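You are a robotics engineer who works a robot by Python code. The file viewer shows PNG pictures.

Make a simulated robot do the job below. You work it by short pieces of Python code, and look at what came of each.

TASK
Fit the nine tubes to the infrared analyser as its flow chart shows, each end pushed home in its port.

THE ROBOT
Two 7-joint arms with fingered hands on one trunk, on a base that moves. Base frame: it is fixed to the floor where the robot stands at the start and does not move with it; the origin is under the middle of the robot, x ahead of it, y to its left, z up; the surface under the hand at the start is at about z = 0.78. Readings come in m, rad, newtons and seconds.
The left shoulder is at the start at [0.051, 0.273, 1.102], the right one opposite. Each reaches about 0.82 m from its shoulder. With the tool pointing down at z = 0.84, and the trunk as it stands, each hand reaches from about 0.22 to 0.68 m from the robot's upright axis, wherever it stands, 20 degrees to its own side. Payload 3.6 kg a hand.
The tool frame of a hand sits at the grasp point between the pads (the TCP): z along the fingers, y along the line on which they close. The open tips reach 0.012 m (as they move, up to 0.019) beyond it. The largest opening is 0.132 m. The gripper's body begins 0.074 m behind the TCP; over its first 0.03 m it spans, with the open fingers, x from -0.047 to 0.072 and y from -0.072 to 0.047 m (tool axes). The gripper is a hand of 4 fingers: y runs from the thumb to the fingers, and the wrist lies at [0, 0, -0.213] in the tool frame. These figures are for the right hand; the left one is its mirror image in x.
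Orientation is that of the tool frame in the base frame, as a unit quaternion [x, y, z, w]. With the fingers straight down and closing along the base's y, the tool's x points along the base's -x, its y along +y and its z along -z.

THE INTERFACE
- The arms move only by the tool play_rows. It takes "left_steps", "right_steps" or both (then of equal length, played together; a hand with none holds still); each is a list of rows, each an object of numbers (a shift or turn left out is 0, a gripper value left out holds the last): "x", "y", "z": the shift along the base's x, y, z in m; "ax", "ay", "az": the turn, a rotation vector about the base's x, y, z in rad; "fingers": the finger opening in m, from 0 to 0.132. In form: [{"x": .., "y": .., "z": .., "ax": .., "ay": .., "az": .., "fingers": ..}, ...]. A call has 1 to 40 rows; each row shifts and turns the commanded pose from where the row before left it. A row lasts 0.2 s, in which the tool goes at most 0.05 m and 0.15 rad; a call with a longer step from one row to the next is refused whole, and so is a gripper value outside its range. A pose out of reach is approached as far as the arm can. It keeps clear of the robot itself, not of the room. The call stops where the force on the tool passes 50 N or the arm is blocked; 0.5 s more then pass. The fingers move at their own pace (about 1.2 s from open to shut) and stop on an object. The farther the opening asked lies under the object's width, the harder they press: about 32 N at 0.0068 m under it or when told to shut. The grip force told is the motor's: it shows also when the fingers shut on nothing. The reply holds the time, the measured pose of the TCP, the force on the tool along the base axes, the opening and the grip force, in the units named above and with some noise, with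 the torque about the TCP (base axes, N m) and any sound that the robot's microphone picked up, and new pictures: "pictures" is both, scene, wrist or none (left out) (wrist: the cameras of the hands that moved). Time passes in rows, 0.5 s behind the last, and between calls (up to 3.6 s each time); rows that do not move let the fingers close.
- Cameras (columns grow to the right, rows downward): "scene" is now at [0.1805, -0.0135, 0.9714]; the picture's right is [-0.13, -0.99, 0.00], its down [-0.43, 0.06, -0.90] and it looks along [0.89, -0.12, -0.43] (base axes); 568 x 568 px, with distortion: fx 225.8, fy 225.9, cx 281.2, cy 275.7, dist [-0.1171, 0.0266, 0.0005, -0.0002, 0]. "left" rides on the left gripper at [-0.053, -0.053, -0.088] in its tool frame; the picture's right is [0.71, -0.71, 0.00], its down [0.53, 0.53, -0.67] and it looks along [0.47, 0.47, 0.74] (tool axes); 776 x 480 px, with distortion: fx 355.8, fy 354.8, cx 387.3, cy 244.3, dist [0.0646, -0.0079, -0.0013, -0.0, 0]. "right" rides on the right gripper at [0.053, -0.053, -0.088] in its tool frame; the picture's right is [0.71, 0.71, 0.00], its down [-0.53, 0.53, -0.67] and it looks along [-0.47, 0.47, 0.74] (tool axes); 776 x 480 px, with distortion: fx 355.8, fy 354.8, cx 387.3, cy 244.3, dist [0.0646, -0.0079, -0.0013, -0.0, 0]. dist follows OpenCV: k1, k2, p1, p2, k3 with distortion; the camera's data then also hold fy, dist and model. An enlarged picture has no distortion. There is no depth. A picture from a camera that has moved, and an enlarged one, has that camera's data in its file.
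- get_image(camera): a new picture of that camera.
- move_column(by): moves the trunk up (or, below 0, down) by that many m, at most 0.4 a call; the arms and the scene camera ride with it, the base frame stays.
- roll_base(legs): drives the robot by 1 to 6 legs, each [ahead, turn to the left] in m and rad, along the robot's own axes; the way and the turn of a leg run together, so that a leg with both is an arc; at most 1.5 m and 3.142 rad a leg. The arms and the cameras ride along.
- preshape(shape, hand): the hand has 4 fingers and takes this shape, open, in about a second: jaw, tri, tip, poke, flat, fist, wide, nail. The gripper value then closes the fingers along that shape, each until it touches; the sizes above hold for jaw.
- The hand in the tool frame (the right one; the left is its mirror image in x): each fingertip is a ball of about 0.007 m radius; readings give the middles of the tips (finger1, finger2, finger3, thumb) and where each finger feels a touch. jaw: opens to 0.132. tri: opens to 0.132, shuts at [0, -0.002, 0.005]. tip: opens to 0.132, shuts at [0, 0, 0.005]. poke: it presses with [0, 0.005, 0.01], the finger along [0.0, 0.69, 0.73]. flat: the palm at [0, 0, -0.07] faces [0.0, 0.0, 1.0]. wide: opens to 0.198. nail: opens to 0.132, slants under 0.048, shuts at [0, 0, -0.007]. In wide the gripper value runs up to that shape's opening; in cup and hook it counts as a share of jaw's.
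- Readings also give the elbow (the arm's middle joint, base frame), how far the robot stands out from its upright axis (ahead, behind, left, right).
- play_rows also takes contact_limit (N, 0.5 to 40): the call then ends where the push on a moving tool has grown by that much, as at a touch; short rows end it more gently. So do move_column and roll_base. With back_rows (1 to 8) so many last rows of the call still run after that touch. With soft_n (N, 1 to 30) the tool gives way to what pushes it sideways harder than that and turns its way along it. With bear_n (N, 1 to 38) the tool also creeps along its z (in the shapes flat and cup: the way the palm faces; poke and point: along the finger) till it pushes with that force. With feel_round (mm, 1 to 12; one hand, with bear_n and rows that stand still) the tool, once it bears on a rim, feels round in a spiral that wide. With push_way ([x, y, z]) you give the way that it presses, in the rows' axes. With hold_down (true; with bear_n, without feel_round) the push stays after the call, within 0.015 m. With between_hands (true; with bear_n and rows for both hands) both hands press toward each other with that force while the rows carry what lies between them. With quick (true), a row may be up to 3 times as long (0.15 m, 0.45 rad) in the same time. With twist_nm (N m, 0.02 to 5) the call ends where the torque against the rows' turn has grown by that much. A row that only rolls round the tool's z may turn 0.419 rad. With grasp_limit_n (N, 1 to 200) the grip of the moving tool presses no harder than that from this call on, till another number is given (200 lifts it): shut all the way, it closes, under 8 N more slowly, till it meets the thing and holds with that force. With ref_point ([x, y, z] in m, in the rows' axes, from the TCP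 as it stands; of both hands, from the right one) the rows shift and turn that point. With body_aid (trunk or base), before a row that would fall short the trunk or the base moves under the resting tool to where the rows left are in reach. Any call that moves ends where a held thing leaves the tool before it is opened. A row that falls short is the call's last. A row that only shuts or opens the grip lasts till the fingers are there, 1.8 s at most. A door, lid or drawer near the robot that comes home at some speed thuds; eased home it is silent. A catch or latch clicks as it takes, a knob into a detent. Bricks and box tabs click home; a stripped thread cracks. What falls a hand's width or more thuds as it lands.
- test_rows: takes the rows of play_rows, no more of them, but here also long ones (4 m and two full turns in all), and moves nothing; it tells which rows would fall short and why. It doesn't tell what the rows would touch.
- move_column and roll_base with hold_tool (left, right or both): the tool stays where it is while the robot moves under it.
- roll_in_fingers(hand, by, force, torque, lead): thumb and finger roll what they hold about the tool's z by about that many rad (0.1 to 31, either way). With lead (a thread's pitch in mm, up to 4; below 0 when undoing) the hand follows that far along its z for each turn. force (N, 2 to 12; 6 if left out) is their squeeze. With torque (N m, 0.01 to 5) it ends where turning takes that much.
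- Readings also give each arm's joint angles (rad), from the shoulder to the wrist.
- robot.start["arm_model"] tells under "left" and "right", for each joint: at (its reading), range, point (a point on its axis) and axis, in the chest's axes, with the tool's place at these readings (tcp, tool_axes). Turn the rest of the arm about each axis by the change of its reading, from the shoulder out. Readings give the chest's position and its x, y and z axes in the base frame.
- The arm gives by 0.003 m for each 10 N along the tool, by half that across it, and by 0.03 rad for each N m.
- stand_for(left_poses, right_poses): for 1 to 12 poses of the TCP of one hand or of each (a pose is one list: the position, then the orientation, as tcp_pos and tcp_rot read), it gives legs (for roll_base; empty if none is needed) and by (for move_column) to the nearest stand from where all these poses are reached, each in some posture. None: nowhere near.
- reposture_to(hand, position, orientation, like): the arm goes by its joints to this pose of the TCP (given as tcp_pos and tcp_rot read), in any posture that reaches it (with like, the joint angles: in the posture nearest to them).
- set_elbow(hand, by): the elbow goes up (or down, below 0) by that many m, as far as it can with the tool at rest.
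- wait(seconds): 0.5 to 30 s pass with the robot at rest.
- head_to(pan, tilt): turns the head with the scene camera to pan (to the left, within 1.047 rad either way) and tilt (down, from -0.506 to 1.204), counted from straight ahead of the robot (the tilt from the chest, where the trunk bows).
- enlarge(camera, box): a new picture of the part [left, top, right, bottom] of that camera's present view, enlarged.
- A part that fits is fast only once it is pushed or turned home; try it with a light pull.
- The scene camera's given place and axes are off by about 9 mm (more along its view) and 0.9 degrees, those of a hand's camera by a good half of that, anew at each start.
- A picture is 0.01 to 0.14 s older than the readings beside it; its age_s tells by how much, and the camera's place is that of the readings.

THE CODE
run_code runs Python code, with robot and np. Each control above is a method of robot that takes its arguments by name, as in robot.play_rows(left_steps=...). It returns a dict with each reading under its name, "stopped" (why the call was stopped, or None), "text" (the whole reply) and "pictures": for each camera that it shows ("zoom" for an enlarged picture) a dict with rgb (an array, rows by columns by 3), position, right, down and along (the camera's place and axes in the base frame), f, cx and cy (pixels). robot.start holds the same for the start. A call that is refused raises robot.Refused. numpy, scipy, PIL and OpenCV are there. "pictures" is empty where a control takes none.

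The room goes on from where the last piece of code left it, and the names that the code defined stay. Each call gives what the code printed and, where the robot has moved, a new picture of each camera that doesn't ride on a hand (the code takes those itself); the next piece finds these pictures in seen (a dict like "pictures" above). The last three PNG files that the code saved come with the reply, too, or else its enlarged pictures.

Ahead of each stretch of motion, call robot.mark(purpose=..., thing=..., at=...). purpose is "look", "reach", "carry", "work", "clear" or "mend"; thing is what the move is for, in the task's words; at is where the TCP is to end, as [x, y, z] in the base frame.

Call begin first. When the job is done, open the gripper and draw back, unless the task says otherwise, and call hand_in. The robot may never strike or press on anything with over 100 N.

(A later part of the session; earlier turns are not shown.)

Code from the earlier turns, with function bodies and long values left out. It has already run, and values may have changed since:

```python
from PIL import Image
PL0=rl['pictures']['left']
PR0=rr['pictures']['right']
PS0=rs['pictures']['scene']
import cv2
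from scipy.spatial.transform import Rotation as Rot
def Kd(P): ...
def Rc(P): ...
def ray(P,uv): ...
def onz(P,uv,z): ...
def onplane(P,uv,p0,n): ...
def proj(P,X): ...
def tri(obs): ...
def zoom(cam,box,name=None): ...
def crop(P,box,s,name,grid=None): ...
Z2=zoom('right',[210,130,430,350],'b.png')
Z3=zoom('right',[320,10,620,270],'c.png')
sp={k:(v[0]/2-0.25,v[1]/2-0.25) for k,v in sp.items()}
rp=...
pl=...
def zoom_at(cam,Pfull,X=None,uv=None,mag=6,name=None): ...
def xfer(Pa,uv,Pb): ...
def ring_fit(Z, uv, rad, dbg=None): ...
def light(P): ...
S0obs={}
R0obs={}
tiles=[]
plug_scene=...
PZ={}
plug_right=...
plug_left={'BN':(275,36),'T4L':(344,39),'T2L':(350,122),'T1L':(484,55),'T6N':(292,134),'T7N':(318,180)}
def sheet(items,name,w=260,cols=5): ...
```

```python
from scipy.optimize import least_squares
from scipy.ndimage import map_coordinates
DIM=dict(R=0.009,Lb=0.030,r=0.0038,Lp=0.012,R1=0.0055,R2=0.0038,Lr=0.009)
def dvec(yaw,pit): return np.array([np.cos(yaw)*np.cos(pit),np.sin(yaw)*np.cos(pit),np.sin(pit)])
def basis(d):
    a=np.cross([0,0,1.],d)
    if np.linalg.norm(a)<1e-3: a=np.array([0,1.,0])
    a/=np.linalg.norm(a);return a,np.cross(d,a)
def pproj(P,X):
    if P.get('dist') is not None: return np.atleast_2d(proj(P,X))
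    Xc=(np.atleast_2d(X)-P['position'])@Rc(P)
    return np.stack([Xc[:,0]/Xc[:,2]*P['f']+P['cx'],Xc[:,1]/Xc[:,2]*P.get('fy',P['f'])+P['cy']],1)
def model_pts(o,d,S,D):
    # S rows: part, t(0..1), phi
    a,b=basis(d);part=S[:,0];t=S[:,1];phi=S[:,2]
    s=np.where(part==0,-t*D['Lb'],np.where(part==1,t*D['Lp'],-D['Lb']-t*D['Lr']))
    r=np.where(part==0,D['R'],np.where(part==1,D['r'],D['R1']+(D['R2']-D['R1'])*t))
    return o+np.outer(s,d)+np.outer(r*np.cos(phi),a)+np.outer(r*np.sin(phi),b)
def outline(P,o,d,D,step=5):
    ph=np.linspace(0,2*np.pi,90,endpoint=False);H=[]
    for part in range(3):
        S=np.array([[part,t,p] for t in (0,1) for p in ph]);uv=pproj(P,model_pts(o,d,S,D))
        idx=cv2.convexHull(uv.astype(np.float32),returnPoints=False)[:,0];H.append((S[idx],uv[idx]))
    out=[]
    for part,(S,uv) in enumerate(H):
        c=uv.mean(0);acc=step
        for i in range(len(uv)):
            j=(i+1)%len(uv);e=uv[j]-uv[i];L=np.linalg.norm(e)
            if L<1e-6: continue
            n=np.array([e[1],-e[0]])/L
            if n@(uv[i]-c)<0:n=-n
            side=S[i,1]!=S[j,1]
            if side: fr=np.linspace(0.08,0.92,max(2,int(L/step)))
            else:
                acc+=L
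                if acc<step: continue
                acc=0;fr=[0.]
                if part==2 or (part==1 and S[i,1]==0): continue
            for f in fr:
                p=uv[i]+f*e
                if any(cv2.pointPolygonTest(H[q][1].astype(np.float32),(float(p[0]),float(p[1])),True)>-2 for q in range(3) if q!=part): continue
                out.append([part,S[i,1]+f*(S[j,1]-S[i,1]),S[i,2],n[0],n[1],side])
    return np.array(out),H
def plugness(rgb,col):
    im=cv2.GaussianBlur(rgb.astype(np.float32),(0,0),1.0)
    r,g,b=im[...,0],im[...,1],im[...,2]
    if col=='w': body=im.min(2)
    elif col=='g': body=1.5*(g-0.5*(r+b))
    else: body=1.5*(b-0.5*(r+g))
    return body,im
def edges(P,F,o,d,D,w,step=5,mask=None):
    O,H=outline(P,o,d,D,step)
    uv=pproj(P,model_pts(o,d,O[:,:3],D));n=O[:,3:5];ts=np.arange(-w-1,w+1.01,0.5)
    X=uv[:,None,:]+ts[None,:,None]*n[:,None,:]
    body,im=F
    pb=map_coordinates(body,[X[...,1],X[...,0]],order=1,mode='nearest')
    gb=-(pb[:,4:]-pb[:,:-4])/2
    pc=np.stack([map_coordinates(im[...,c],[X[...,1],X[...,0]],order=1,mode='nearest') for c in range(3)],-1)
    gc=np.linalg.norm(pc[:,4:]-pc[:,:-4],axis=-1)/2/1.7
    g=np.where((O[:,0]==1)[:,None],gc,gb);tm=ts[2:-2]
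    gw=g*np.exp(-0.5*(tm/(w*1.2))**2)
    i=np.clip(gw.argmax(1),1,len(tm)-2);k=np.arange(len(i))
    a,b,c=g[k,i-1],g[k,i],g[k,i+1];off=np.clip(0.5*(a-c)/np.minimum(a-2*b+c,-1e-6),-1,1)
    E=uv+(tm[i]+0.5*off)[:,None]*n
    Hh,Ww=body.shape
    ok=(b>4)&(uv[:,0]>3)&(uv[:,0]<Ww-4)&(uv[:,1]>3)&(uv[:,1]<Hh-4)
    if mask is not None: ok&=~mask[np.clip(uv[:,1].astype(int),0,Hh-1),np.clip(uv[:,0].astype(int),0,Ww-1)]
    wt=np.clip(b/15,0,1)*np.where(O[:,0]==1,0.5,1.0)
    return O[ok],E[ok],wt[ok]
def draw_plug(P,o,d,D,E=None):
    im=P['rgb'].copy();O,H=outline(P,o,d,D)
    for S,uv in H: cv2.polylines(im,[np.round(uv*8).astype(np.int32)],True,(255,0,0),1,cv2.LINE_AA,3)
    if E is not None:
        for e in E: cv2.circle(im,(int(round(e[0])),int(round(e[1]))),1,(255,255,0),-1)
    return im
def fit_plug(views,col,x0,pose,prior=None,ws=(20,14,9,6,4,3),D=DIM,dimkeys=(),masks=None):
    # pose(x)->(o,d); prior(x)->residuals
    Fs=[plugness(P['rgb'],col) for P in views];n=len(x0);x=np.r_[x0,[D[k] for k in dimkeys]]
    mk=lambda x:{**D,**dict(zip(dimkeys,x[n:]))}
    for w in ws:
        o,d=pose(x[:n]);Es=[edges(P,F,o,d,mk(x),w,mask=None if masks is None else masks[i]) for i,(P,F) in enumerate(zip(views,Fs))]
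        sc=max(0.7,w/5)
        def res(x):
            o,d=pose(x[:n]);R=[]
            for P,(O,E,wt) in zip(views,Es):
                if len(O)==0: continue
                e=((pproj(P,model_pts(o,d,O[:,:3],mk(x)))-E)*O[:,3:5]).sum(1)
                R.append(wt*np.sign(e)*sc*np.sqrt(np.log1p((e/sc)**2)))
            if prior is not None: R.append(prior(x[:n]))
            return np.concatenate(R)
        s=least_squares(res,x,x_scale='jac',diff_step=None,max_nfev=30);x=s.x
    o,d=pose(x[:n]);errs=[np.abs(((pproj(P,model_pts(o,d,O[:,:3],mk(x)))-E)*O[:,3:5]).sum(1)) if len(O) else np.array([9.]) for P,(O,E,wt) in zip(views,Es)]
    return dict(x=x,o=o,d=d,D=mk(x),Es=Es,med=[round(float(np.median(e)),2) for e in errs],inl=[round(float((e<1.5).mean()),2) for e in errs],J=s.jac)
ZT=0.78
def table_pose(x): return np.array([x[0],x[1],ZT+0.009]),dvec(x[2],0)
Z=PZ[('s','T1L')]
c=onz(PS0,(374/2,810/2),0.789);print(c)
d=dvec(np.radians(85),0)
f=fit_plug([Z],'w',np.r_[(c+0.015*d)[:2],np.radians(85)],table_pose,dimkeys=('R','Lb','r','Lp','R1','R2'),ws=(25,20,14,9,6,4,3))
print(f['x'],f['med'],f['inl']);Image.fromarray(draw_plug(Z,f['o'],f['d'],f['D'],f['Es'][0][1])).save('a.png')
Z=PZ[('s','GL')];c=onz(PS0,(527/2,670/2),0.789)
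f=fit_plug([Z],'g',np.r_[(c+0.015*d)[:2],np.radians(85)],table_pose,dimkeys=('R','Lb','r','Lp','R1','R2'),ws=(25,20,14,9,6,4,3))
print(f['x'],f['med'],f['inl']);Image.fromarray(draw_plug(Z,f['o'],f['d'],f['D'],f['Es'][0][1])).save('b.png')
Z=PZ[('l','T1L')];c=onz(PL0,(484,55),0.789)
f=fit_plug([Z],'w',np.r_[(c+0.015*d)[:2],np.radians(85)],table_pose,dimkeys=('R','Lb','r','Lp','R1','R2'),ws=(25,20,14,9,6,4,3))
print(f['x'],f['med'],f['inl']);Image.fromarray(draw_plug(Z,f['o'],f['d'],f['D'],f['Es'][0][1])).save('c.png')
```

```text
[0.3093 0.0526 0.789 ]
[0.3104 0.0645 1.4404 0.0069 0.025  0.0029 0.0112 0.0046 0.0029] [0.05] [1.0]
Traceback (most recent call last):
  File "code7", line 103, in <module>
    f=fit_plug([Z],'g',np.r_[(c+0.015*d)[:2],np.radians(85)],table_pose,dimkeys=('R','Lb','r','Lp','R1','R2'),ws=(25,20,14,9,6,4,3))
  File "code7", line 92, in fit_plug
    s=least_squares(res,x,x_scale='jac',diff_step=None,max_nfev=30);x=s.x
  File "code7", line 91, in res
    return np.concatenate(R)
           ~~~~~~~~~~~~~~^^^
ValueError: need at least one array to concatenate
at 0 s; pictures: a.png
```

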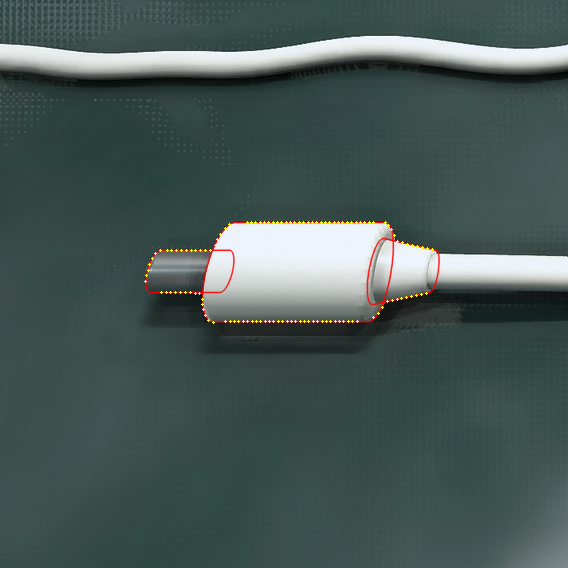

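```python
s=1.04
DIM.update(R=0.0069*s,Lb=0.025*s,r=0.0029*s,Lp=0.0112*s,R1=0.0046*s,R2=0.0029*s,Lr=0.009*s)
def free_pose(x): return np.array(x[:3]),dvec(x[3],x[4])
def colof(k): return {'G':'g','B':'b'}.get(k[0],'w')
yaw0={k:np.radians(84 if k[-1]=='L' else -96 if k[-1]=='R' else 176 if k[-1]=='N' else -4) for k in list(plug_scene)+list(plug_right)+list(plug_left)}
plug_right['T7F']=plug_right.pop('T6F');PZ[('r','T7F')]=PZ.pop(('r','T6F'));yaw0['T7F']=np.radians(-4)
PF={};items=[]
for (c,k),Z in PZ.items():
    full,uv={'s':(PS0,np.array(plug_scene.get(k,(0,0)))/2),'r':(PR0,plug_right.get(k)),'l':(PL0,plug_left.get(k))}[c]
    cc=onz(full,uv,0.785);x0=np.r_[cc+0.013*dvec(yaw0[k],0),yaw0[k],0]
    try:
        f=fit_plug([Z],colof(k),x0,free_pose,prior=lambda x:np.array([(x[2]-0.785)/0.003,x[4]/0.01,(x[3]-x0[3])/0.2]),ws=(16,14,9,6,4,3))
    except Exception as e: print(c,k,e);continue
    PF[(c,k)]=f;print(c,k,f['o'],np.degrees(f['x'][3:]).round(1),f['med'],f['inl'])
    im=draw_plug(Z,f['o'],f['d'],DIM,f['Es'][0][1]);u=pproj(Z,f['o']-0.01*f['d'])[0].astype(int)
    im=np.pad(im,((130,130),(130,130),(0,0)));items.append(((c,k),im[u[1]:u[1]+260,u[0]:u[0]+260]))
sheet(items,'a.png',w=190,cols=7)
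```

```text
s T1L [0.3159 0.0678 0.7813] [82.6  0.1] [0.08] [1.0]
s T2L [0.385  0.2643 0.7834] [85.8  0.4] [0.38] [0.74]
s T2R [ 0.3554 -0.1482  0.7793] [-94.5  -0. ] [0.17] [0.91]
s GL [ 0.4067 -0.0079  0.7814] [84.2  0. ] [0.47] [0.53]
s GR [ 0.3688 -0.4162  0.7777] [-94.9  -0.4] [0.43] [0.69]
s T3L [ 0.3429 -0.2009  0.7772] [84.8  0.2] [0.24] [0.99]
s T4L [0.461  0.186  0.7845] [85.1  0.1] [0.36] [0.66]
s T4R [ 0.4319 -0.2259  0.7791] [-95.   -0.2] [0.35] [0.61]
s T5L [ 0.4944 -0.0124  0.7838] [87.3  0.1] [0.36] [0.72]
s T5R [ 0.4739 -0.4137  0.7832] [-91.6  -0.3] [0.61] [0.66]
s BN [0.5145 0.2355 0.7847] [178.2  -0.1] [0.21] [0.98]
s T6N [0.4197 0.3255 0.787 ] [178.1  -0. ] [0.16] [0.92]
s T6F [0.8567 0.3107 0.7849] [-4.6  0.1] [0.53] [0.55]
s T7F [0.7789 0.3627 0.7851] [-4.9  0.1] [0.59] [0.75]
r T1L [0.3272 0.0823 0.7786] [83.4 -0.3] [0.18] [1.0]
r T2L [0.3931 0.2738 0.781 ] [86.4 -0.3] [0.23] [0.89]
r T2R [ 0.3675 -0.1315  0.7777] [-93.6   0.2] [0.2] [0.96]
r GL [0.4181 0.0092 0.7762] [85.3 -0.2] [0.37] [1.0]
r T4L [0.4697 0.1987 0.781 ] [86.2 -0.3] [0.2] [1.0]
r T4R [ 0.4438 -0.2076  0.7774] [-93.8   0. ] [0.23] [0.96]
r T5L [0.5062 0.0038 0.7794] [88.3 -0.1] [0.23] [0.92]
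r BN [0.5222 0.2469 0.7827] [176.7   0. ] [2.64] [0.4]
r T6N [0.4303 0.3384 0.7814] [176.6   0. ] [0.34] [0.71]
r T7N [0.35   0.3738 0.782 ] [178.2   0.2] [0.43] [0.89]
r T3L [ 0.3539 -0.1834  0.7823] [85.1 -0. ] [0.33] [0.95]
l BN [0.5088 0.2413 0.7715] [177.5   0.2] [0.38] [0.96]
l T4L [0.458  0.1932 0.772 ] [86.1  0. ] [0.32] [0.94]
l T2L [0.382  0.2685 0.7758] [86.4 -0.1] [0.31] [0.95]
l T1L [0.3151 0.0756 0.7731] [83.3  0.2] [0.35] [0.97]
l T6N [0.4192 0.3337 0.7759] [175.9   0. ] [0.3] [0.99]
l T7N [0.3392 0.3702 0.7772] [177.4   0. ] [0.39] [0.81]
r T7F [0.7564 0.3584 0.7829] [-1.7 -0. ] [0.29] [0.85]
at 0 s; pictures: a.png
```

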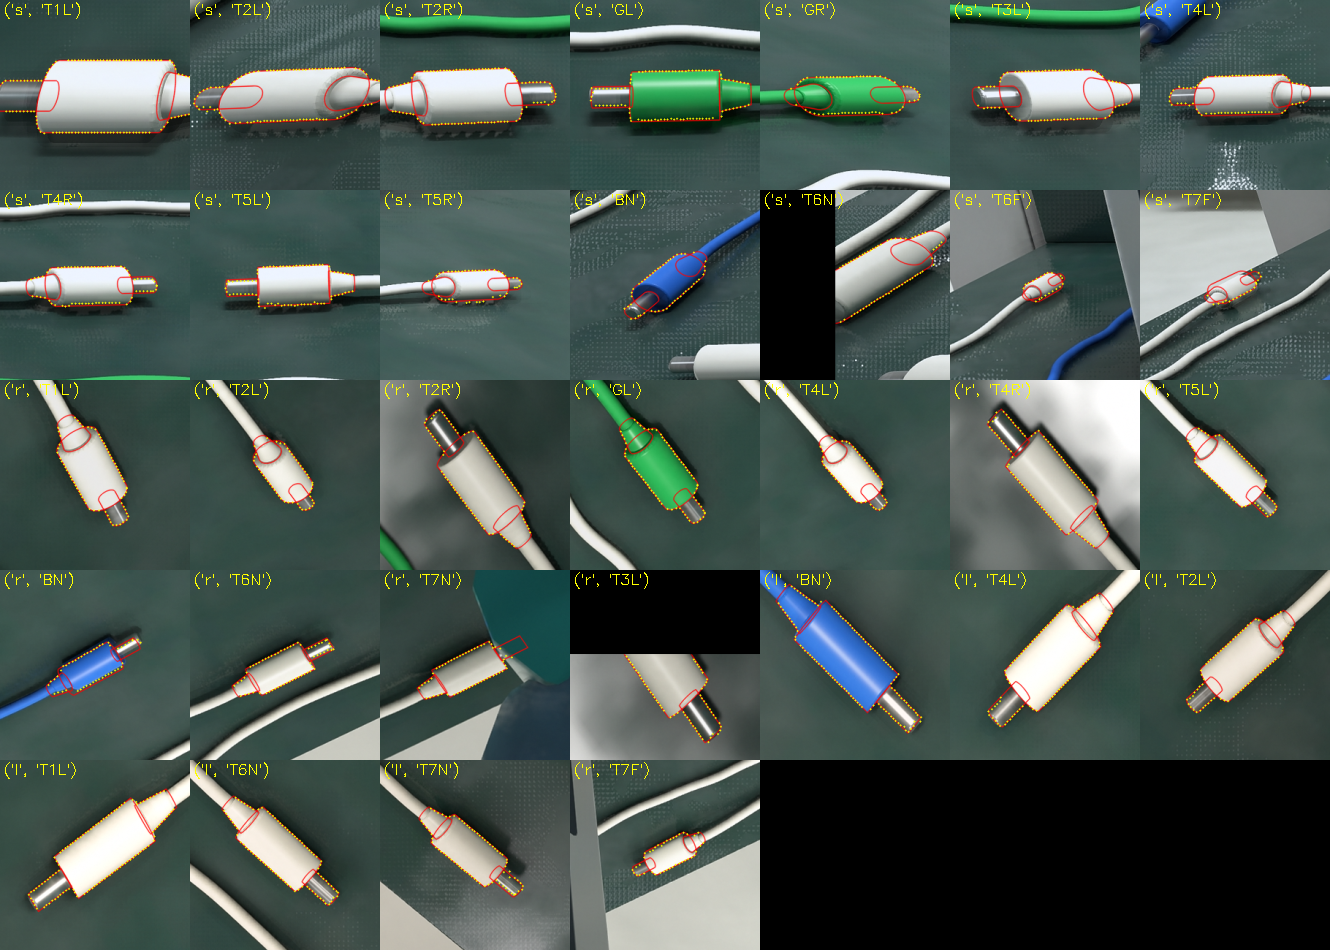

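```python
print([ (PZ[k]['position'],PZ[k]['along']) for k in list(PZ)[14:18]])
OBS=[]  # (cam, viewid, P(light), name, uv, sigma_px)
for k,(Z,uv) in S0obs.items(): OBS.append(('scene','s0',Z,k,np.array(uv),0.7))
for k,(Z,uv) in R0obs.items(): OBS.append(('right','r0',Z,k,np.array(uv),1.0))
for (c,k),f in PF.items():
    if (c,k) in (('r','BN'),('s','T7F'),('s','T6N'),('r','T3L')): continue
    Z=PZ[(c,k)];uv=pproj(Z,f['o']-DIM['Lb']/2*f['d'])[0]
    OBS.append(({'s':'scene','r':'right','l':'left'}[c],c+'0',light(Z),k,uv,1.5))
PORTS=list(sp);TOP=PORTS[:8]
def corr(P,e):
    R=Rc(P);R2=R@Rot.from_rotvec(e[3:]).as_matrix();Q=dict(P)
    Q['position']=np.array(P['position'])+R@e[:3];Q['right'],Q['down'],Q['along']=R2[:,0],R2[:,1],R2[:,2];return Q
def BA(OBS,verbose=True,extra=None):
    cams=['scene','right','left'];views=sorted({o[1] for o in OBS});plugs=sorted({o[3] for o in OBS if o[3] not in PORTS})
    vp={}
    for v in views:
        L=[o[2] for o in OBS if o[1]==v];Q={k:np.mean([l[k] for l in L],0) for k in('position','right','down','along')};vp[v]=(Q['position'],Rc(Q))
    ini={}
    for o in OBS:
        if o[3] in plugs: ini[o[3]]=onz(o[2],o[4],0.785)[:2]
    y0=[onplane(S0obs[k][0],S0obs[k][1],[0.635,0,0],np.array([1,-0.08,0]))[1] for k in PORTS]
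    nv=len(views);x0=np.r_[np.zeros(18),0.64,-0.08,0.96,0.834,0.785,y0,np.zeros(6*nv),np.ravel([ini[p] for p in plugs])]
    def pts(x):
        X={k:np.array([x[18]-np.tan(x[19])*x[23+i],x[23+i],x[20] if k in TOP else x[21]]) for i,k in enumerate(PORTS)}
        b=41+6*nv
        for i,p in enumerate(plugs): X[p]=np.array([x[b+2*i],x[b+2*i+1],x[22]])
        return X
    vcam={o[1]:o[0] for o in OBS}
    def res(x):
        X=pts(x);C={};r=[]
        for i,v in enumerate(views):
            e=x[6*cams.index(vcam[v]):][:6]+x[41+6*i:47+6*i];p,R=vp[v];C[v]=(p+R@e[:3],R@Rot.from_rotvec(e[3:]).as_matrix())
        for c,v,P,k,uv,sg in OBS:
            p,R=C[v];q=(X[k]-p)@R;r+=[(q[0]/q[2]*P['f']+P['cx']-uv[0])/sg,(q[1]/q[2]*P['f']+P['cy']-uv[1])/sg]
        pri=np.r_[[0.005,0.005,0.007],[0.009]*3,([0.003,0.003,0.004]+[0.005]*3)*2]
        out=[r,x[:18]/pri,x[41:41+6*nv]/np.tile([0.0004]*3+[0.0012]*3,nv),[(x[22]-0.787)/0.006]]
        if extra: out.append(extra(X,x))
        return np.concatenate(out)
    s=least_squares(res,x0,x_scale='jac',loss='soft_l1',f_scale=2.5);x=s.x
    cov=np.linalg.pinv(s.jac.T@s.jac);sd=np.sqrt(np.diag(cov))
    if verbose:
        r=res(x)[:2*len(OBS)].reshape(-1,2);print('rms',r.std(),'worst',[(OBS[i][1],OBS[i][3],r[i].round(1)) for i in np.argsort(-np.abs(r).max(1))[:4]])
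        for i,c in enumerate(cams): print(c,(x[6*i:6*i+6]*1000).round(1),'sd',(sd[6*i:6*i+6]*1000).round(1))
        print('panel x0,yaw,ztop,zbot,zplug',x[18:23],'sd',sd[18:23])
    return dict(E={c:x[6*i:6*i+6] for i,c in enumerate(cams)},X=pts(x),x=x,yaw=x[19],zp=x[22],V={v:x[41+6*i:47+6*i] for i,v in enumerate(views)})
B=BA(OBS)
for k,v in B['X'].items(): print(k,v)
X=B['X'];print([round(np.linalg.norm(X[a]-X[b]),4) for a,b in zip(PORTS[:-1],PORTS[1:])])
```

```text
[(array([ 0.3114, -0.26  ,  1.3086]), array([ 0.4701,  0.4729, -0.7453])), (array([ 0.3114, -0.26  ,  1.3086]), array([ 0.4701,  0.4729, -0.7453])), (array([ 0.3114, -0.26  ,  1.3086]), array([ 0.4701,  0.4729, -0.7453])), (array([ 0.3114, -0.26  ,  1.3086]), array([ 0.4701,  0.4729, -0.7453]))]
rms 0.18938461268225157 worst [('l0', 'T1L', array([0.5, 0. ])), ('s0', 'PUMP_OUT', array([-0.1, -0.5])), ('s0', 'HEAT_OUT', array([-0.1, -0.5])), ('s0', 'FIL_IN', array([0. , 0.5]))]
scene [ -9.6  -6.7   8.4 -11.7   0.3 -13.8] sd [2.7 3.4 2.7 2.4 3.3 2. ]
right [ 0.3 -5.9 -0.8  2.4  3.1  2.8] sd [2.4 2.7 3.2 1.9 2.7 2.8]
left [-0.2  0.8 -2.4  3.3  2.  -0.2] sd [2.7 2.5 2.7 4.1 4.3 3.5]
panel x0,yaw,ztop,zbot,zplug [ 0.6399 -0.0634  0.9549  0.8298  0.7867] sd [0.0034 0.0036 0.0031 0.0039 0.0042]
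SIP_OUT [0.6478 0.1236 0.9549]
PUMP_IN [0.6418 0.0288 0.9549]
PUMP_OUT [ 0.6386 -0.0211  0.9549]
HOM_IN [ 0.6329 -0.111   0.9549]
HOM_OUT [ 0.6297 -0.1609  0.9549]
CELL_IN [ 0.624  -0.2509  0.9549]
CELL_OUT [ 0.6208 -0.3009  0.9549]
RINSE_OUT [ 0.6145 -0.401   0.9549]
HEAT_IN [0.6487 0.1386 0.8298]
HEAT_OUT [0.6455 0.0885 0.8298]
FIL_IN [0.6408 0.0138 0.8298]
FIL_OUT [ 0.6376 -0.0361  0.8298]
V_IN [ 0.6329 -0.1111  0.8298]
V_RINSE [ 0.6297 -0.1608  0.8298]
V_ZERO [ 0.6265 -0.2109  0.8298]
V_OUT [ 0.6234 -0.2609  0.8298]
WASTE_IN [ 0.6186 -0.3358  0.8298]
ZERO_OUT [ 0.6139 -0.4108  0.8298]
BN [0.5226 0.2339 0.7867]
GL [ 0.4079 -0.0132  0.7867]
GR [ 0.3766 -0.3864  0.7867]
T1L [0.3192 0.0599 0.7867]
T2L [0.3847 0.2494 0.7867]
T2R [ 0.3607 -0.1244  0.7867]
T3L [ 0.3462 -0.1995  0.7867]
T4L [0.4597 0.1751 0.7867]
T4R [ 0.435  -0.1989  0.7867]
T5L [ 0.4954 -0.0172  0.7867]
T5R [ 0.4845 -0.3913  0.7867]
T6F [0.8114 0.302  0.7867]
T6N [0.4347 0.3254 0.7867]
T7F [0.7302 0.3463 0.7867]
T7N [0.3559 0.3619 0.7867]
[np.float64(0.095), np.float64(0.0501), np.float64(0.09), np.float64(0.0501), np.float64(0.0901), np.float64(0.0501), np.float64(0.1002), np.float64(0.5549), np.float64(0.0501), np.float64(0.0749), np.float64(0.05), np.float64(0.0751), np.float64(0.0499), np.float64(0.0502), np.float64(0.0501), np.float64(0.0751), np.float64(0.0751)]
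at 0 s; pictures: none, as the robot has not moved
```

```python
def CC(P,cam): return corr(P,B['E'][cam])
def panel_frame(B):
    n=np.array([np.cos(B['yaw']),np.sin(B['yaw']),0]);return n,np.cross([0,0,1],n)
Zs1=zoom_at('scene',PS0,uv=(325,165),mag=6,name='a.png')
Zs2=zoom_at('scene',PS0,uv=(432,232),mag=6,name='b.png')
Zr1=zoom_at('right',PR0,uv=(275,258),mag=5,name='c.png')
```

```text
at 0 s; pictures: a.png, b.png, c.png
```

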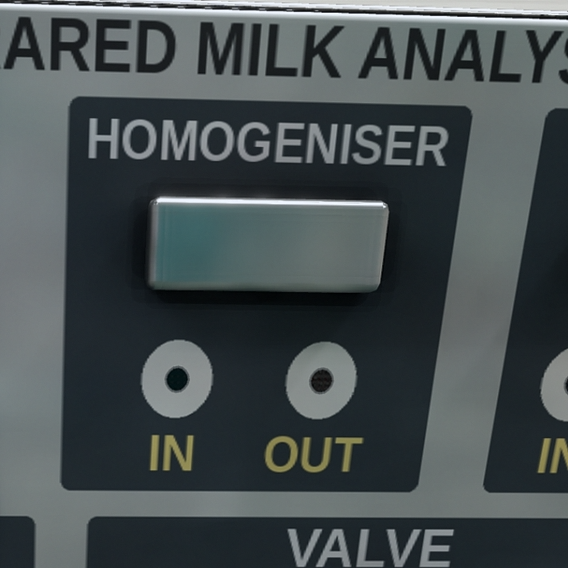

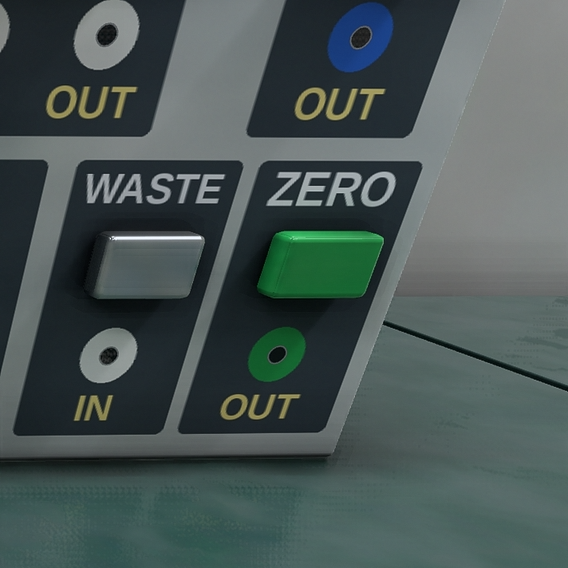

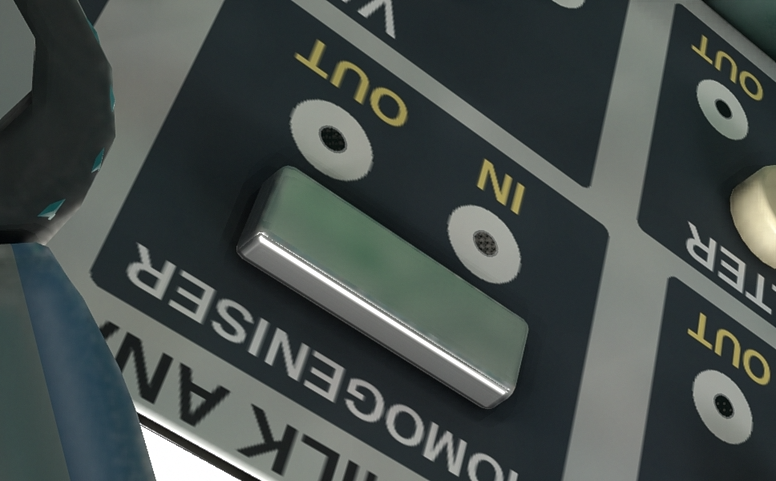

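```python
N,Lf=panel_frame(B);X=B['X']
def rel(p,port): q=p-X[port];return np.array([-q@N,q@Lf,q[2]])
for a,b in (((379,291),(291,167)),((152,289),(528,322)),((387,205),(260,234))):
    p,e=tri([(CC(Zs1,'scene'),a),(CC(Zr1,'right'),b)]);print(rel(p,'HOM_OUT'),e)
for w in (0.012,0.014,0.016):
    print(w,[rel(onplane(CC(Zs2,'scene'),uv,X['ZERO_OUT']-w*N,N),'ZERO_OUT') for uv in ((268,297),(366,297),(282,233))],rel(onplane(CC(Zs2,'scene'),(258,290),X['ZERO_OUT'],N),'ZERO_OUT'))
# analyser corners, bench edges
for uv in ((330,527),(890,522),(283,236),(965,263)): print('corner',onplane(CC(PS0,'scene'),np.array(uv)/2,X['V_IN'],N))
for uv in ((80,1128),(560,1070),(1100,1037),(5,620),(285,465)): print('edge',onz(CC(PS0,'scene'),np.array(uv)/2,0.78))
print('bench corner',onz(CC(PL0,'left'),(347,227),0.78))
print('T1R rear',onz(CC(PS0,'scene'),(1120/2,790/2),0.787))
# arm model
AM=robot.start['arm_model']
def quatR(q): return Rot.from_quat(q).as_matrix()
def fk(side,q,chest):
    m=AM[side];R=np.eye(3);t=np.zeros(3);pts=[];axs=[]
    for i in range(7):
        p=R@np.array(m['point'][i])+t;a=R@np.array(m['axis'][i]);a/=np.linalg.norm(a);pts.append(p);axs.append(a)
        Q=Rot.from_rotvec(a*(q[i]-m['at'][i])).as_matrix();R=Q@R;t=Q@(t-p)+p
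    cp,cR=chest
    return cR@(R@np.array(m['tcp'])+t)+cp,cR@R@np.array(m['tool_axes']).T,np.array(pts)@cR.T+cp,np.array(axs)@cR.T
def chest_of(r): return np.array(r['chest position']),np.array(r['chest axes']).T
CH=chest_of(robot.start)
for s_ in ('left','right'):
    p,R,pts,_=fk(s_,robot.start[s_+'_joint angles'],CH);print(p,robot.start[s_+'_tcp_pos'],Rot.from_matrix(R).as_quat());print(pts)
print(robot.start['chest axes'])
```

```text
[ 0.0112 -0.012   0.0279] [0.0011613156498452902, 0.001161315649845467]
[0.0107 0.062  0.0272] [0.0005398589922825962, 0.0005398589922824751]
[ 0.0105 -0.012   0.0518] [0.0003852013650989944, 0.00038520136509890163]
0.012 [array([0.012 , 0.0219, 0.0281]), array([ 0.012 , -0.0202,  0.028 ]), array([0.012 , 0.0249, 0.0539])] [0.     0.0175 0.0279]
0.014 [array([0.014 , 0.0236, 0.0286]), array([ 0.014 , -0.0184,  0.0285]), array([0.014 , 0.0266, 0.0543])] [0.     0.0175 0.0279]
0.016 [array([0.016 , 0.0252, 0.0292]), array([ 0.016 , -0.0166,  0.029 ]), array([0.016 , 0.0282, 0.0548])] [0.     0.0175 0.0279]
corner [0.6517 0.1857 0.7864]
corner [ 0.611  -0.4564  0.7853]
corner [0.6513 0.1788 1.0578]
corner [ 0.6113 -0.4516  1.059 ]
edge [0.2392 0.1201 0.78  ]
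edge [ 0.2299 -0.0119  0.78  ]
edge [ 0.2176 -0.184   0.78  ]
edge [0.5033 0.4017 0.78  ]
edge [0.9495 0.3627 0.78  ]
bench corner [0.2546 0.4092 0.78  ]
T1R rear [ 0.2784 -0.2944  0.787 ]
[0.4467 0.1111 1.2126] [0.4474, 0.1102, 1.2126] [-0.0003  1.      0.0007 -0.0005]
[[0.033  0.2152 1.0722]
 [0.0512 0.2738 1.1016]
 [0.1237 0.2957 1.1564]
 [0.2974 0.3185 1.2901]
 [0.3581 0.2643 1.3423]
 [0.4468 0.1107 1.4256]
 [0.4468 0.1108 1.3705]]
[ 0.3635 -0.2054  1.2219] [0.3653, -0.2074, 1.2206] [ 0.0004  1.      0.0001 -0.0006]
[[ 0.033  -0.214   1.0722]
 [ 0.0509 -0.2724  1.102 ]
 [ 0.105  -0.3263  1.1561]
 [ 0.2425 -0.428   1.295 ]
 [ 0.2929 -0.3679  1.3514]
 [ 0.3638 -0.2055  1.4348]
 [ 0.3637 -0.2055  1.3798]]
[[0.998, 0.0, -0.0635], [0.0, 1.0, 0.0], [0.0635, 0.0, 0.998]]
at 0 s; pictures: none, as the robot has not moved
```

```python
UP=np.array([0,0,1.])
ALPHA=np.radians(25)
def graspR(side,d,cam,alpha=None):
    alpha=ALPHA if alpha is None else alpha
    d=np.array(d,float);d/=np.linalg.norm(d);v=np.cross(UP,d);v/=np.linalg.norm(v);n=np.cross(d,v)
    z=np.cos(alpha)*d-np.sin(alpha)*n;u=np.sin(alpha)*d+np.cos(alpha)*n
    c={'T':u,'L':v,'R':-v}[cam];w=np.cross(z,c)
    if side=='right': x,y=(c+w),(w-c)
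    else: x,y=(w-c),(-c-w)
    return np.stack([x/2**.5,y/2**.5,z],1)
def uvz(side,R,cam):
    z=R[:,2];c=(R[:,0]-R[:,1])/2**.5 if side=='right' else (-R[:,0]-R[:,1])/2**.5
    u={'T':c,'L':np.cross(z,c),'R':-np.cross(z,c)}[cam]
    return u,np.cross(u,z),z
A_PIN=0.0140;Z_PIN=0.0095;S_PIN=0.019
def tcp_for(side,o,d,cam,alpha=None):
    R=graspR(side,d,cam,alpha);u,v,z=uvz(side,R,cam)
    return np.array(o)-S_PIN*np.array(d)+A_PIN*u-Z_PIN*z,R
def rodr(v): return cv2.Rodrigues(np.array(v,float))[0]
def fk(side,q,chest):
    m=AMn[side];R=np.eye(3);t=np.zeros(3);pts=np.zeros((7,3));axs=np.zeros((7,3))
    for i in range(7):
        p=R@m['point'][i]+t;a=R@m['axis'][i];pts[i]=p;axs[i]=a
        Q=rodr(a*(q[i]-m['at'][i]));R=Q@R;t=Q@(t-p)+p
    cp,cR=chest
    return cR@(R@m['tcp']+t)+cp,cR@R@m['tool_axes'].T,pts@cR.T+cp,axs@cR.T
AMn={s:{k:np.array(v,float) for k,v in AM[s].items()} for s in AM if s in('left','right')}
for s_ in AMn:
    AMn[s_]['axis']/=np.linalg.norm(AMn[s_]['axis'],axis=1)[:,None]
    U_,_,V_=np.linalg.svd(AMn[s_]['tool_axes']);AMn[s_]['tool_axes']=U_@V_
def rv(R): return cv2.Rodrigues(R)[0][:,0]
def ik(side,p,R,q0,chest,it=60,center=0.0):
    lo,hi=AMn[side]['range'].T;q=np.clip(np.array(q0,float),lo,hi)
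    for k in range(it):
        pp,RR,pts,ax=fk(side,q,chest);e=np.r_[p-pp,0.3*rv(R@RR.T)]
        if np.linalg.norm(e)<2e-4 and (center==0 or k>it*0.6): return q,True
        J=np.vstack([np.cross(ax,pp-pts).T,0.3*ax.T]);free=np.ones(7)
        for _ in range(2):
            Jf=J*free;Ji=Jf.T@np.linalg.inv(Jf@Jf.T+1e-4*np.eye(6));dq=Ji@e
            if center and k<it*0.6:
                g=1/np.maximum(q-lo,0.05)**2-1/np.maximum(hi-q,0.05)**2;nz=(np.eye(7)-Ji@Jf)@(g*free)*center
                dq=dq+nz*min(1,0.1/(np.abs(nz).max()+1e-9))
            bad=((q<=lo+1e-6)&(dq<0))|((q>=hi-1e-6)&(dq>0))
            if not bad.any(): break
            free[bad]=0
        q=np.clip(q+dq*min(1,0.4/(np.abs(dq).max()+1e-9)),lo,hi)
    return q,np.linalg.norm(e)<1e-3
def margin(side,q): lo,hi=AMn[side]['range'].T;return float(np.minimum(q-lo,hi-q).min())
rng=np.random.default_rng(0)
def sols(side,p,R,chest,n=10):
    lo,hi=AMn[side]['range'].T;out=[]
    for i in range(n):
        q,ok=ik(side,p,R,lo+(hi-lo)*rng.uniform(0.15,0.85,7),chest,center=0.05)
        if ok and fk(side,q,chest)[2][3][2]>0.88 and not any(np.abs(q-o).max()<0.5 for o in out): out.append(q)
    return sorted(out,key=lambda q:-margin(side,q))
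PL={}
for k in X:
    if k in PORTS: continue
    ys=[PF[(c,k)]['x'][3] for c in 'rls' if (c,k) in PF and (c,k)!=('r','BN')];PL[k]=(X[k],ys[0])
PL['T3R']=(np.array([0.314,-0.573,0.787]),np.radians(-95));PL['T1R']=(np.array([0.277,-0.312,0.787]),np.radians(-96))
import time;t0=time.time()
for k,(c,yw) in PL.items():
    d=dvec(yw,0);row=[]
    for side in('left','right'):
        for cam in 'TLR':
            p,R=tcp_for(side,c+0.013*d,d,cam);S=sols(side,p,R,CH,6);row.append('%s%s %s'%(side[0],cam,'%.2f'%margin(side,S[0]) if S else ' -- '))
    print(k.ljust(9),c[:2],round(np.degrees(yw)),' | '.join(row))
for k in PORTS:
    row=[]
    for side in('left','right'):
        for cam in 'TLR':
            p,R=tcp_for(side,X[k],N,cam);S=sols(side,p,R,CH,6);row.append('%s%s %s'%(side[0],cam,'%.2f'%margin(side,S[0]) if S else ' -- '))
    print(k.ljust(9),X[k][1:],' | '.join(row))
print(time.time()-t0)
```

```text
BN        [0.5226 0.2339] 178 lT  --  | lL  --  | lR  --  | rT  --  | rL  --  | rR  -- 
GL        [ 0.4079 -0.0132] 85 lT  --  | lL  --  | lR  --  | rT 0.61 | rL 0.61 | rR 0.60
GR        [ 0.3766 -0.3864] -95 lT  --  | lL  --  | lR  --  | rT 0.25 | rL 0.25 | rR 0.25
T1L       [0.3192 0.0599] 83 lT 0.07 | lL 0.07 | lR 0.11 | rT 0.37 | rL 0.37 | rR 0.37
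T2L       [0.3847 0.2494] 86 lT 0.31 | lL 0.30 | lR 0.31 | rT 0.54 | rL 0.55 | rR 0.55
T2R       [ 0.3607 -0.1244] -94 lT 0.74 | lL 0.74 | lR 0.74 | rT 0.24 | rL 0.24 | rR  -- 
T3L       [ 0.3462 -0.1995] 85 lT  --  | lL  --  | lR  --  | rT 0.47 | rL 0.47 | rR 0.46
T4L       [0.4597 0.1751] 86 lT 0.25 | lL 0.20 | lR 0.19 | rT 0.73 | rL 0.66 | rR 0.74
T4R       [ 0.435  -0.1989] -94 lT 0.63 | lL 0.64 | lR 0.64 | rT 0.20 | rL 0.19 | rR 0.22
T5L       [ 0.4954 -0.0172] 88 lT  --  | lL  --  | lR  --  | rT 1.03 | rL 0.90 | rR 1.02
T5R       [ 0.4845 -0.3913] -92 lT  --  | lL  --  | lR  --  | rT 0.28 | rL 0.28 | rR 0.28
T6F       [0.8114 0.302 ] -5 lT 0.57 | lL 0.57 | lR 0.55 | rT  --  | rL  --  | rR  -- 
T6N       [0.4347 0.3254] 177 lT  --  | lL  --  | lR  --  | rT  --  | rL  --  | rR  -- 
T7F       [0.7302 0.3463] -2 lT 0.94 | lL 1.23 | lR 0.22 | rT  --  | rL  --  | rR  -- 
T7N       [0.3559 0.3619] 178 lT 0.09 | lL 0.11 | lR 0.12 | rT  --  | rL  --  | rR  -- 
T3R       [ 0.314 -0.573] -95 lT  --  | lL  --  | lR  --  | rT 0.24 | rL 0.09 | rR 0.19
T1R       [ 0.277 -0.312] -96 lT 0.34 | lL 0.33 | lR 0.34 | rT 0.32 | rL 0.32 | rR 0.32
SIP_OUT   [0.1236 0.9549] lT 0.65 | lL 0.65 | lR 0.61 | rT 0.37 | rL 0.34 | rR 0.37
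PUMP_IN   [0.0288 0.9549] lT 0.76 | lL 0.57 | lR 0.54 | rT 0.67 | rL 0.55 | rR 0.62
PUMP_OUT  [-0.0211  0.9549] lT 0.75 | lL 0.57 | lR 0.51 | rT 0.65 | rL 0.48 | rR 0.58
HOM_IN    [-0.111   0.9549] lT  --  | lL 0.53 | lR 0.51 | rT 0.66 | rL 0.42 | rR 0.54
HOM_OUT   [-0.1609  0.9549] lT 0.35 | lL 0.34 | lR 0.32 | rT 0.26 | rL 0.44 | rR 0.56
CELL_IN   [-0.2509  0.9549] lT  --  | lL  --  | lR  --  | rT 0.45 | rL 0.47 | rR 0.46
CELL_OUT  [-0.3009  0.9549] lT  --  | lL  --  | lR  --  | rT 0.43 | rL 0.46 | rR 0.46
RINSE_OUT [-0.401   0.9549] lT  --  | lL  --  | lR  --  | rT 0.47 | rL 0.51 | rR 0.49
HEAT_IN   [0.1386 0.8298] lT 0.76 | lL 0.77 | lR  --  | rT 0.11 | rL 0.11 | rR 0.11
HEAT_OUT  [0.0885 0.8298] lT 0.81 | lL 0.78 | lR 0.77 | rT 0.37 | rL 0.33 | rR 0.37
FIL_IN    [0.0138 0.8298] lT 0.76 | lL 0.70 | lR 0.61 | rT 0.64 | rL 0.49 | rR 0.60
FIL_OUT   [-0.0361  0.8298] lT 0.65 | lL 0.63 | lR 0.52 | rT 0.64 | rL 0.32 | rR 0.58
V_IN      [-0.1111  0.8298] lT 0.40 | lL 0.40 | lR 0.35 | rT 0.65 | rL 0.19 | rR 0.61
V_RINSE   [-0.1608  0.8298] lT 0.19 | lL 0.19 | lR 0.19 | rT 0.68 | rL 0.12 | rR 0.66
V_ZERO    [-0.2109  0.8298] lT  --  | lL  --  | lR  --  | rT 0.61 | rL 0.12 | rR 0.62
V_OUT     [-0.2609  0.8298] lT  --  | lL  --  | lR  --  | rT 0.57 | rL  --  | rR 0.59
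WASTE_IN  [-0.3358  0.8298] lT  --  | lL  --  | lR  --  | rT 0.56 | rL 0.58 | rR 0.58
ZERO_OUT  [-0.4108  0.8298] lT  --  | lL  --  | lR  --  | rT 0.61 | rL 0.63 | rR 0.64
55.19051146507263
at 0 s; pictures: none, as the robot has not moved
```

```python
from scipy.spatial.transform import Slerp
from scipy.interpolate import CubicSpline, PchipInterpolator
LAST=dict(robot.start)
CMD={s:(np.array(robot.start[s+'_tcp_pos']),quatR(robot.start[s+'_tcp_rot'])) for s in('left','right')}
def pose_of(r,side): return np.array(r[side+'_tcp_pos']),quatR(r[side+'_tcp_rot'])
def path(start,wps,vmax=0.04,wmax=0.13,nmin=2,ease=True):
    # smooth path through waypoints [(p,R),...]; returns the list of poses, one per row
    Ps=np.array([start[0]]+[w[0] for w in wps]);Rs=Rot.from_matrix([start[1]]+[w[1] for w in wps])
    seg=np.maximum(np.linalg.norm(np.diff(Ps,axis=0),axis=1)/vmax,(Rs[1:]*Rs[:-1].inv()).magnitude()/wmax)+1e-6
    T=np.r_[0,np.cumsum(seg)];ps=PchipInterpolator(T,Ps) if len(T)>2 else (lambda t:Ps[0]+np.outer(t/T[-1],Ps[1]-Ps[0]));sl=Slerp(T,Rs)
    tt=np.linspace(0,T[-1],400);pp=ps(tt);rr=sl(tt)
    c=np.r_[0,np.cumsum(np.maximum(np.linalg.norm(np.diff(pp,axis=0),axis=1)/vmax,(rr[1:]*rr[:-1].inv()).magnitude()/wmax)+1e-9)]
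    n=max(nmin,int(np.ceil(c[-1]+(1.6 if ease else 0))));w=np.ones(n)
    if ease and n>=4: w[0]=0.5;w[-1]=0.3;w[-2]=0.7
    elif ease and n==3: w[-1]=0.6
    t=np.clip(np.interp(np.cumsum(w)/w.sum()*c[-1],c,tt),0,T[-1])
    return list(zip(ps(t),sl(t).as_matrix()))
def rows_of(start,poses,fingers=None):
    rows=[];p,R=start
    for i,(q,Q) in enumerate(poses):
        w=Rot.from_matrix(Q@R.T).as_rotvec();dp=q-p
        r=dict(x=float(dp[0]),y=float(dp[1]),z=float(dp[2]),ax=float(w[0]),ay=float(w[1]),az=float(w[2]))
        if fingers is not None:
            f=fingers[i] if hasattr(fingers,'__len__') else fingers
            if f is not None: r['fingers']=float(f)
        rows.append(r);p,R=q,Q
    return rows
def plug_o(k): c,yw=PL[k];d=dvec(yw,0);return c+0.013*d,d
o,d=plug_o('T5R');p,R=tcp_for('right',o,d,'T');print(p,Rot.from_matrix(R).as_quat())
for q in sols('right',p,R,CH,14): print(q,round(margin('right',q),2),fk('right',q,CH)[2][3])
print('WASTE')
p2,R2=tcp_for('right',X['WASTE_IN'],N,'T')
for q in sols('right',p2,R2,CH,14): print(q,round(margin('right',q),2),fk('right',q,CH)[2][3])
print('T5L')
p3,R3=tcp_for('right',*plug_o('T5L'),'T')
for q in sols('right',p3,R3,CH,14): print(q,round(margin('right',q),2),fk('right',q,CH)[2][3])
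ps=path(CMD['right'],[(p+[0,0,0.06],R)]);print(len(ps),np.degrees(Rot.from_matrix(R@CMD['right'][1].T).magnitude()))
print(robot.test_rows(right_steps=rows_of(CMD['right'],ps))['text'])
allp=[(p+[0,0,0.06],R),(p,R),(p+[0,0,0.06],R),(p2-0.04*N,R2),(p2,R2),(p2-0.06*N,R2),(p3+[0,0,0.06],R3),(p3,R3)]
print(robot.test_rows(right_steps=rows_of(CMD['right'],allp)))
```

```text
[ 0.4847 -0.3826  0.8034] [-0.3118  0.7836 -0.4935 -0.2126]
[ 1.6945  0.5806 -2.2359  1.4571 -1.7174  1.7219  2.0096] 0.29 [ 0.362  -0.331   1.1112]
[ 1.6903  0.5836 -2.2285  1.4569  1.4185 -1.7275 -1.1329] 0.28 [ 0.3619 -0.3321  1.1103]
WASTE
[ 1.1838  1.2398 -1.5242  1.9571  0.033  -0.9647 -2.0953] 0.56 [ 0.2444 -0.5253  1.0665]
T5L
[ 0.9255  0.6967 -1.0156  1.4867 -1.0411  0.7215 -1.9716] 1.03 [ 0.2876 -0.4222  0.9333]
[ 0.7973  0.5933 -0.7795  1.4806  1.8573 -0.8848  1.2669] 0.99 [ 0.2691 -0.4061  0.8945]
[ 1.6255  0.6905 -2.1432  1.4861 -2.3762 -0.5985 -0.0824] 0.42 [ 0.3537 -0.3674  1.1012]
[ 1.7272  0.6106 -2.3286  1.4819  1.0169  0.7068  2.9157] 0.09 [ 0.3596 -0.3389  1.1224]
[ 1.8333 -0.4003  2.5549  1.4762 -0.804  -1.8046 -0.1109] 0.0 [ 0.2992 -0.0822  1.0632]
12 76.80872460309963
every row is in reach
right fingertips at the last pose, as now bent (base frame): [[0.432, -0.406, 0.909], [0.433, -0.363, 0.817], [0.535, -0.366, 0.817], [0.534, -0.409, 0.91]]
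{'stopped': None, 'text': 'every row is in reach\nright fingertips at the last pose, as now bent (base frame): [[0.545, 0.0, 0.849], [0.544, -0.043, 0.757], [0.442, -0.04, 0.757], [0.443, 0.003, 0.85]]', 'every row is in reach': '', 'right fingertips at the last pose, as now bent (base frame)': [[0.545, 0.0, 0.849], [0.544, -0.043, 0.757], [0.442, -0.04, 0.757], [0.443, 0.003, 0.85]], 'pictures': {}}
at 0 s; pictures: scene
```

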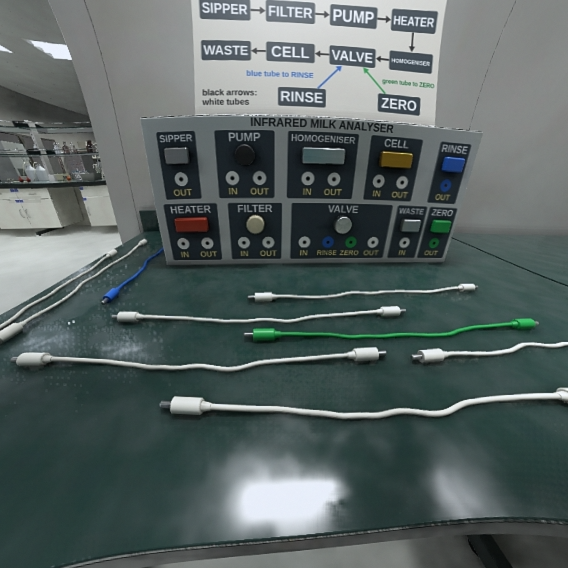

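```python
LOG=[]
def brief(r,side):
    p,R=pose_of(r,side)
    print('t=%.1f'%r['time'],side,'pos',p,'err(mm)',((p-CMD[side][0])*1000).round(1),'rot err',(rv(R@CMD[side][1].T)*1000).round(0),'F',r[side+'_ft_force'],'gap',r[side+'_finger_gap'],'grip',r[side+'_gripper_force'],'| stopped:',r['stopped'])
    ex=[l for l in r['text'].split('\n') if any(w in l.lower() for w in('touch','sound','heard','short','click','thud','slip','left the','feel'))]
    for l in ex: print('   ',l)
def play(side,poses,fingers=None,quiet=False,**kw):
    global LAST
    r=None
    for a in range(0,len(poses),40):
        ch=poses[a:a+40];f=fingers[a:a+40] if hasattr(fingers,'__len__') else fingers
        r=robot.play_rows(**{side+'_steps':rows_of(CMD[side],ch,f)},**kw);LAST=r;LOG.append({k:v for k,v in r.items() if k!='pictures'})
        CMD[side]=(np.array(ch[-1][0]),np.array(ch[-1][1]))
        if not quiet or r['stopped']: brief(r,side)
        if r['stopped']: CMD[side]=pose_of(r,side);break
    return r
def go(side,wps,fingers=None,vmax=0.04,wmax=0.13,**kw):
    ps=path(CMD[side],wps,vmax,wmax)
    if callable(fingers): fingers=fingers(len(ps))
    return play(side,ps,fingers,**kw)
def snap(cam,name=None):
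    P=robot.get_image(camera=cam)['pictures'][cam]
    if name: Image.fromarray(P['rgb']).save(name)
    return P
o,d=plug_o('T5R');p,R=tcp_for('right',o,d,'T')
robot.mark(purpose='reach',thing='white tube, end for WASTE IN',at=p.tolist())
r=go('right',[(p+[0,0,0.05],R)],fingers=0.05)
print(r['text'])
PR1=snap('right','a.png');print(light(PR1))
```

```text
t=3.6 right pos [ 0.4814 -0.3813  0.8564] err(mm) [-3.3  1.3  3. ] rot err [0. 5. 2.] F [-0.1, -0.2, 0.4] gap 0.05 grip 0.1 | stopped: None
time: 3.6
left_tcp_pos: [0.4476, 0.1103, 1.2128]
left_tcp_rot: [0.0, 1.0, 0.0, -0.001]
left_ft_force: [0.8, 0.2, -0.6]
left_torque: [0.02, 0.0, 0.0]
left_finger_gap: 0.1318
left_gripper_force: 0.0
left_shape: jaw
left_fingertips: [[-0.0729, 0.0004, 0.005], [0.0003, 0.073, 0.0045], [0.0739, -0.0006, 0.0048], [-0.0002, -0.073, 0.0051]]
left_joint angles: [2.203, 0.721, -1.248, 1.133, -1.051, 2.016, -0.527]
left_elbow: [0.2957, 0.3146, 1.2913]
right_tcp_pos: [0.4814, -0.3813, 0.8564]
right_tcp_rot: [-0.314, 0.783, -0.493, -0.214]
right_ft_force: [-0.1, -0.2, 0.4]
right_torque: [-0.01, -0.03, 0.04]
right_finger_gap: 0.05
right_gripper_force: 0.1
right_shape: jaw
right_fingertips: [[0.0325, 0.0005, 0.0049], [0.0001, 0.0317, 0.0055], [-0.0319, -0.0001, 0.0045], [0.0, -0.0306, 0.0054]]
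right_joint angles: [1.836, 0.639, -2.255, 1.571, 1.487, -1.747, -1.155]
right_elbow: [0.3569, -0.3389, 1.156]
right joints allow a turn about the tool's z of: [4.189, -1.745]
trunk travel left (down, up): [-0.35, 0.326]
robot x, y, heading: [-0.0008, 0.0002, 0.0]
stands out: [0.536, 0.25, 0.386, 0.407]
chest position: [0.0145, 0.0004, 1.0706]
chest axes: [[0.9979, 0.0, -0.0643], [0.0, 1.0, 0.0], [0.0643, 0.0, 0.9979]]
head pan, tilt: [-0.131, 0.447]
{'position': array([ 0.4849, -0.3324,  0.9615]), 'right': array([-0.9997,  0.0248,  0.0049]), 'down': array([ 0.0209,  0.9199, -0.3916]), 'along': array([-0.0143, -0.3914, -0.9201]), 'f': 355.8, 'cx': 387.3, 'cy': 244.3, 'fy': 354.8, 'dist': array([ 0.0646, -0.0079, -0.0013, -0.    ,  0.    ]), 'model': 'radial', 'age_s': 0.039}
at 4 s; pictures: scene, a.png
```

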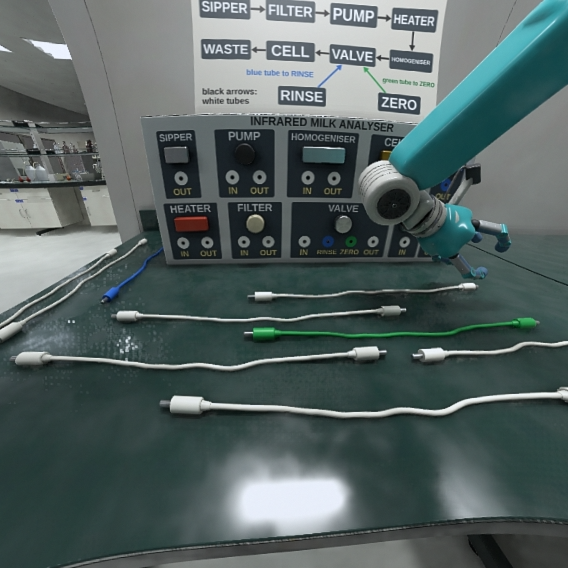

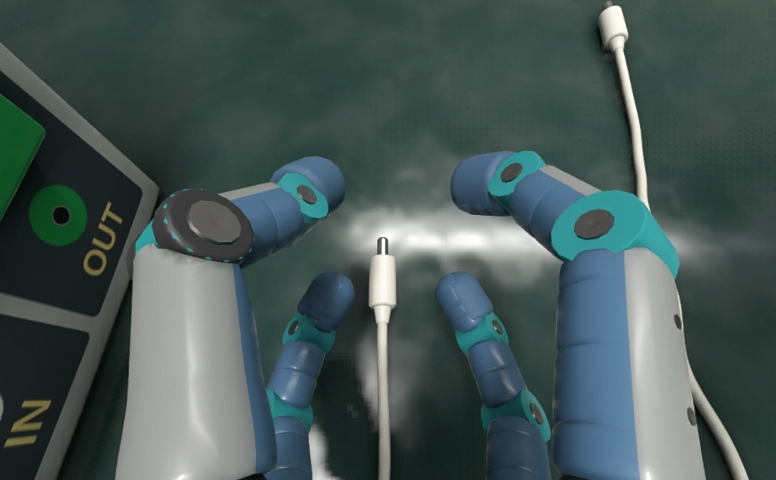

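```python
r=robot.get_image(camera='right');print(r['text']);print(light(r['pictures']['right']))
PS1=snap('scene')
Zh=zoom_at('scene',PS1,uv=(468,235),mag=5,name='a.png')
Zh2=zoom_at('right',PR1,uv=(388,290),mag=2.2,name='b.png')
PL1=snap('left')
p,R=pose_of(LAST,'right');print('cam in tool',(PR1['position']-p)@R, R.T@Rc(PR1))
p0,R0=pose_of(robot.start,'right');print('cam in tool start',(PR0['position']-p0)@R0,R0.T@Rc(PR0))
p0,R0=pose_of(robot.start,'left');print('cam in tool start L',(PL0['position']-p0)@R0)
p0,R0=pose_of(LAST,'left');print('cam in tool L',(PL1['position']-p0)@R0,PL1['position'],PL0['position'])
print(LAST['right_tcp_rot'], fk('right',LAST['right_joint angles'],chest_of(LAST))[0])
```

```text
taken
{'position': array([ 0.4849, -0.3324,  0.9615]), 'right': array([-0.9997,  0.0248,  0.0049]), 'down': array([ 0.0209,  0.9199, -0.3916]), 'along': array([-0.0143, -0.3914, -0.9201]), 'f': 355.8, 'cx': 387.3, 'cy': 244.3, 'fy': 354.8, 'dist': array([ 0.0646, -0.0079, -0.0013, -0.    ,  0.    ]), 'model': 'radial', 'age_s': 0.039}
cam in tool [ 0.0515 -0.0539 -0.0888] [[ 0.7074 -0.5253 -0.473 ]
 [ 0.7069  0.5266  0.4723]
 [ 0.0009 -0.6684  0.7438]]
cam in tool start [ 0.0539 -0.0526 -0.088 ] [[ 0.7082 -0.5267 -0.4701]
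 [ 0.706   0.5272  0.4729]
 [-0.0013 -0.6668  0.7452]]
cam in tool start L [-0.0532 -0.0518 -0.0884]
cam in tool L [-0.0533 -0.0518 -0.0884] [0.5011 0.0585 1.3011] [0.5008 0.0584 1.3009]
[-0.314, 0.783, -0.493, -0.214] [ 0.4826 -0.3805  0.8573]
at 4 s; pictures: a.png, b.png
```

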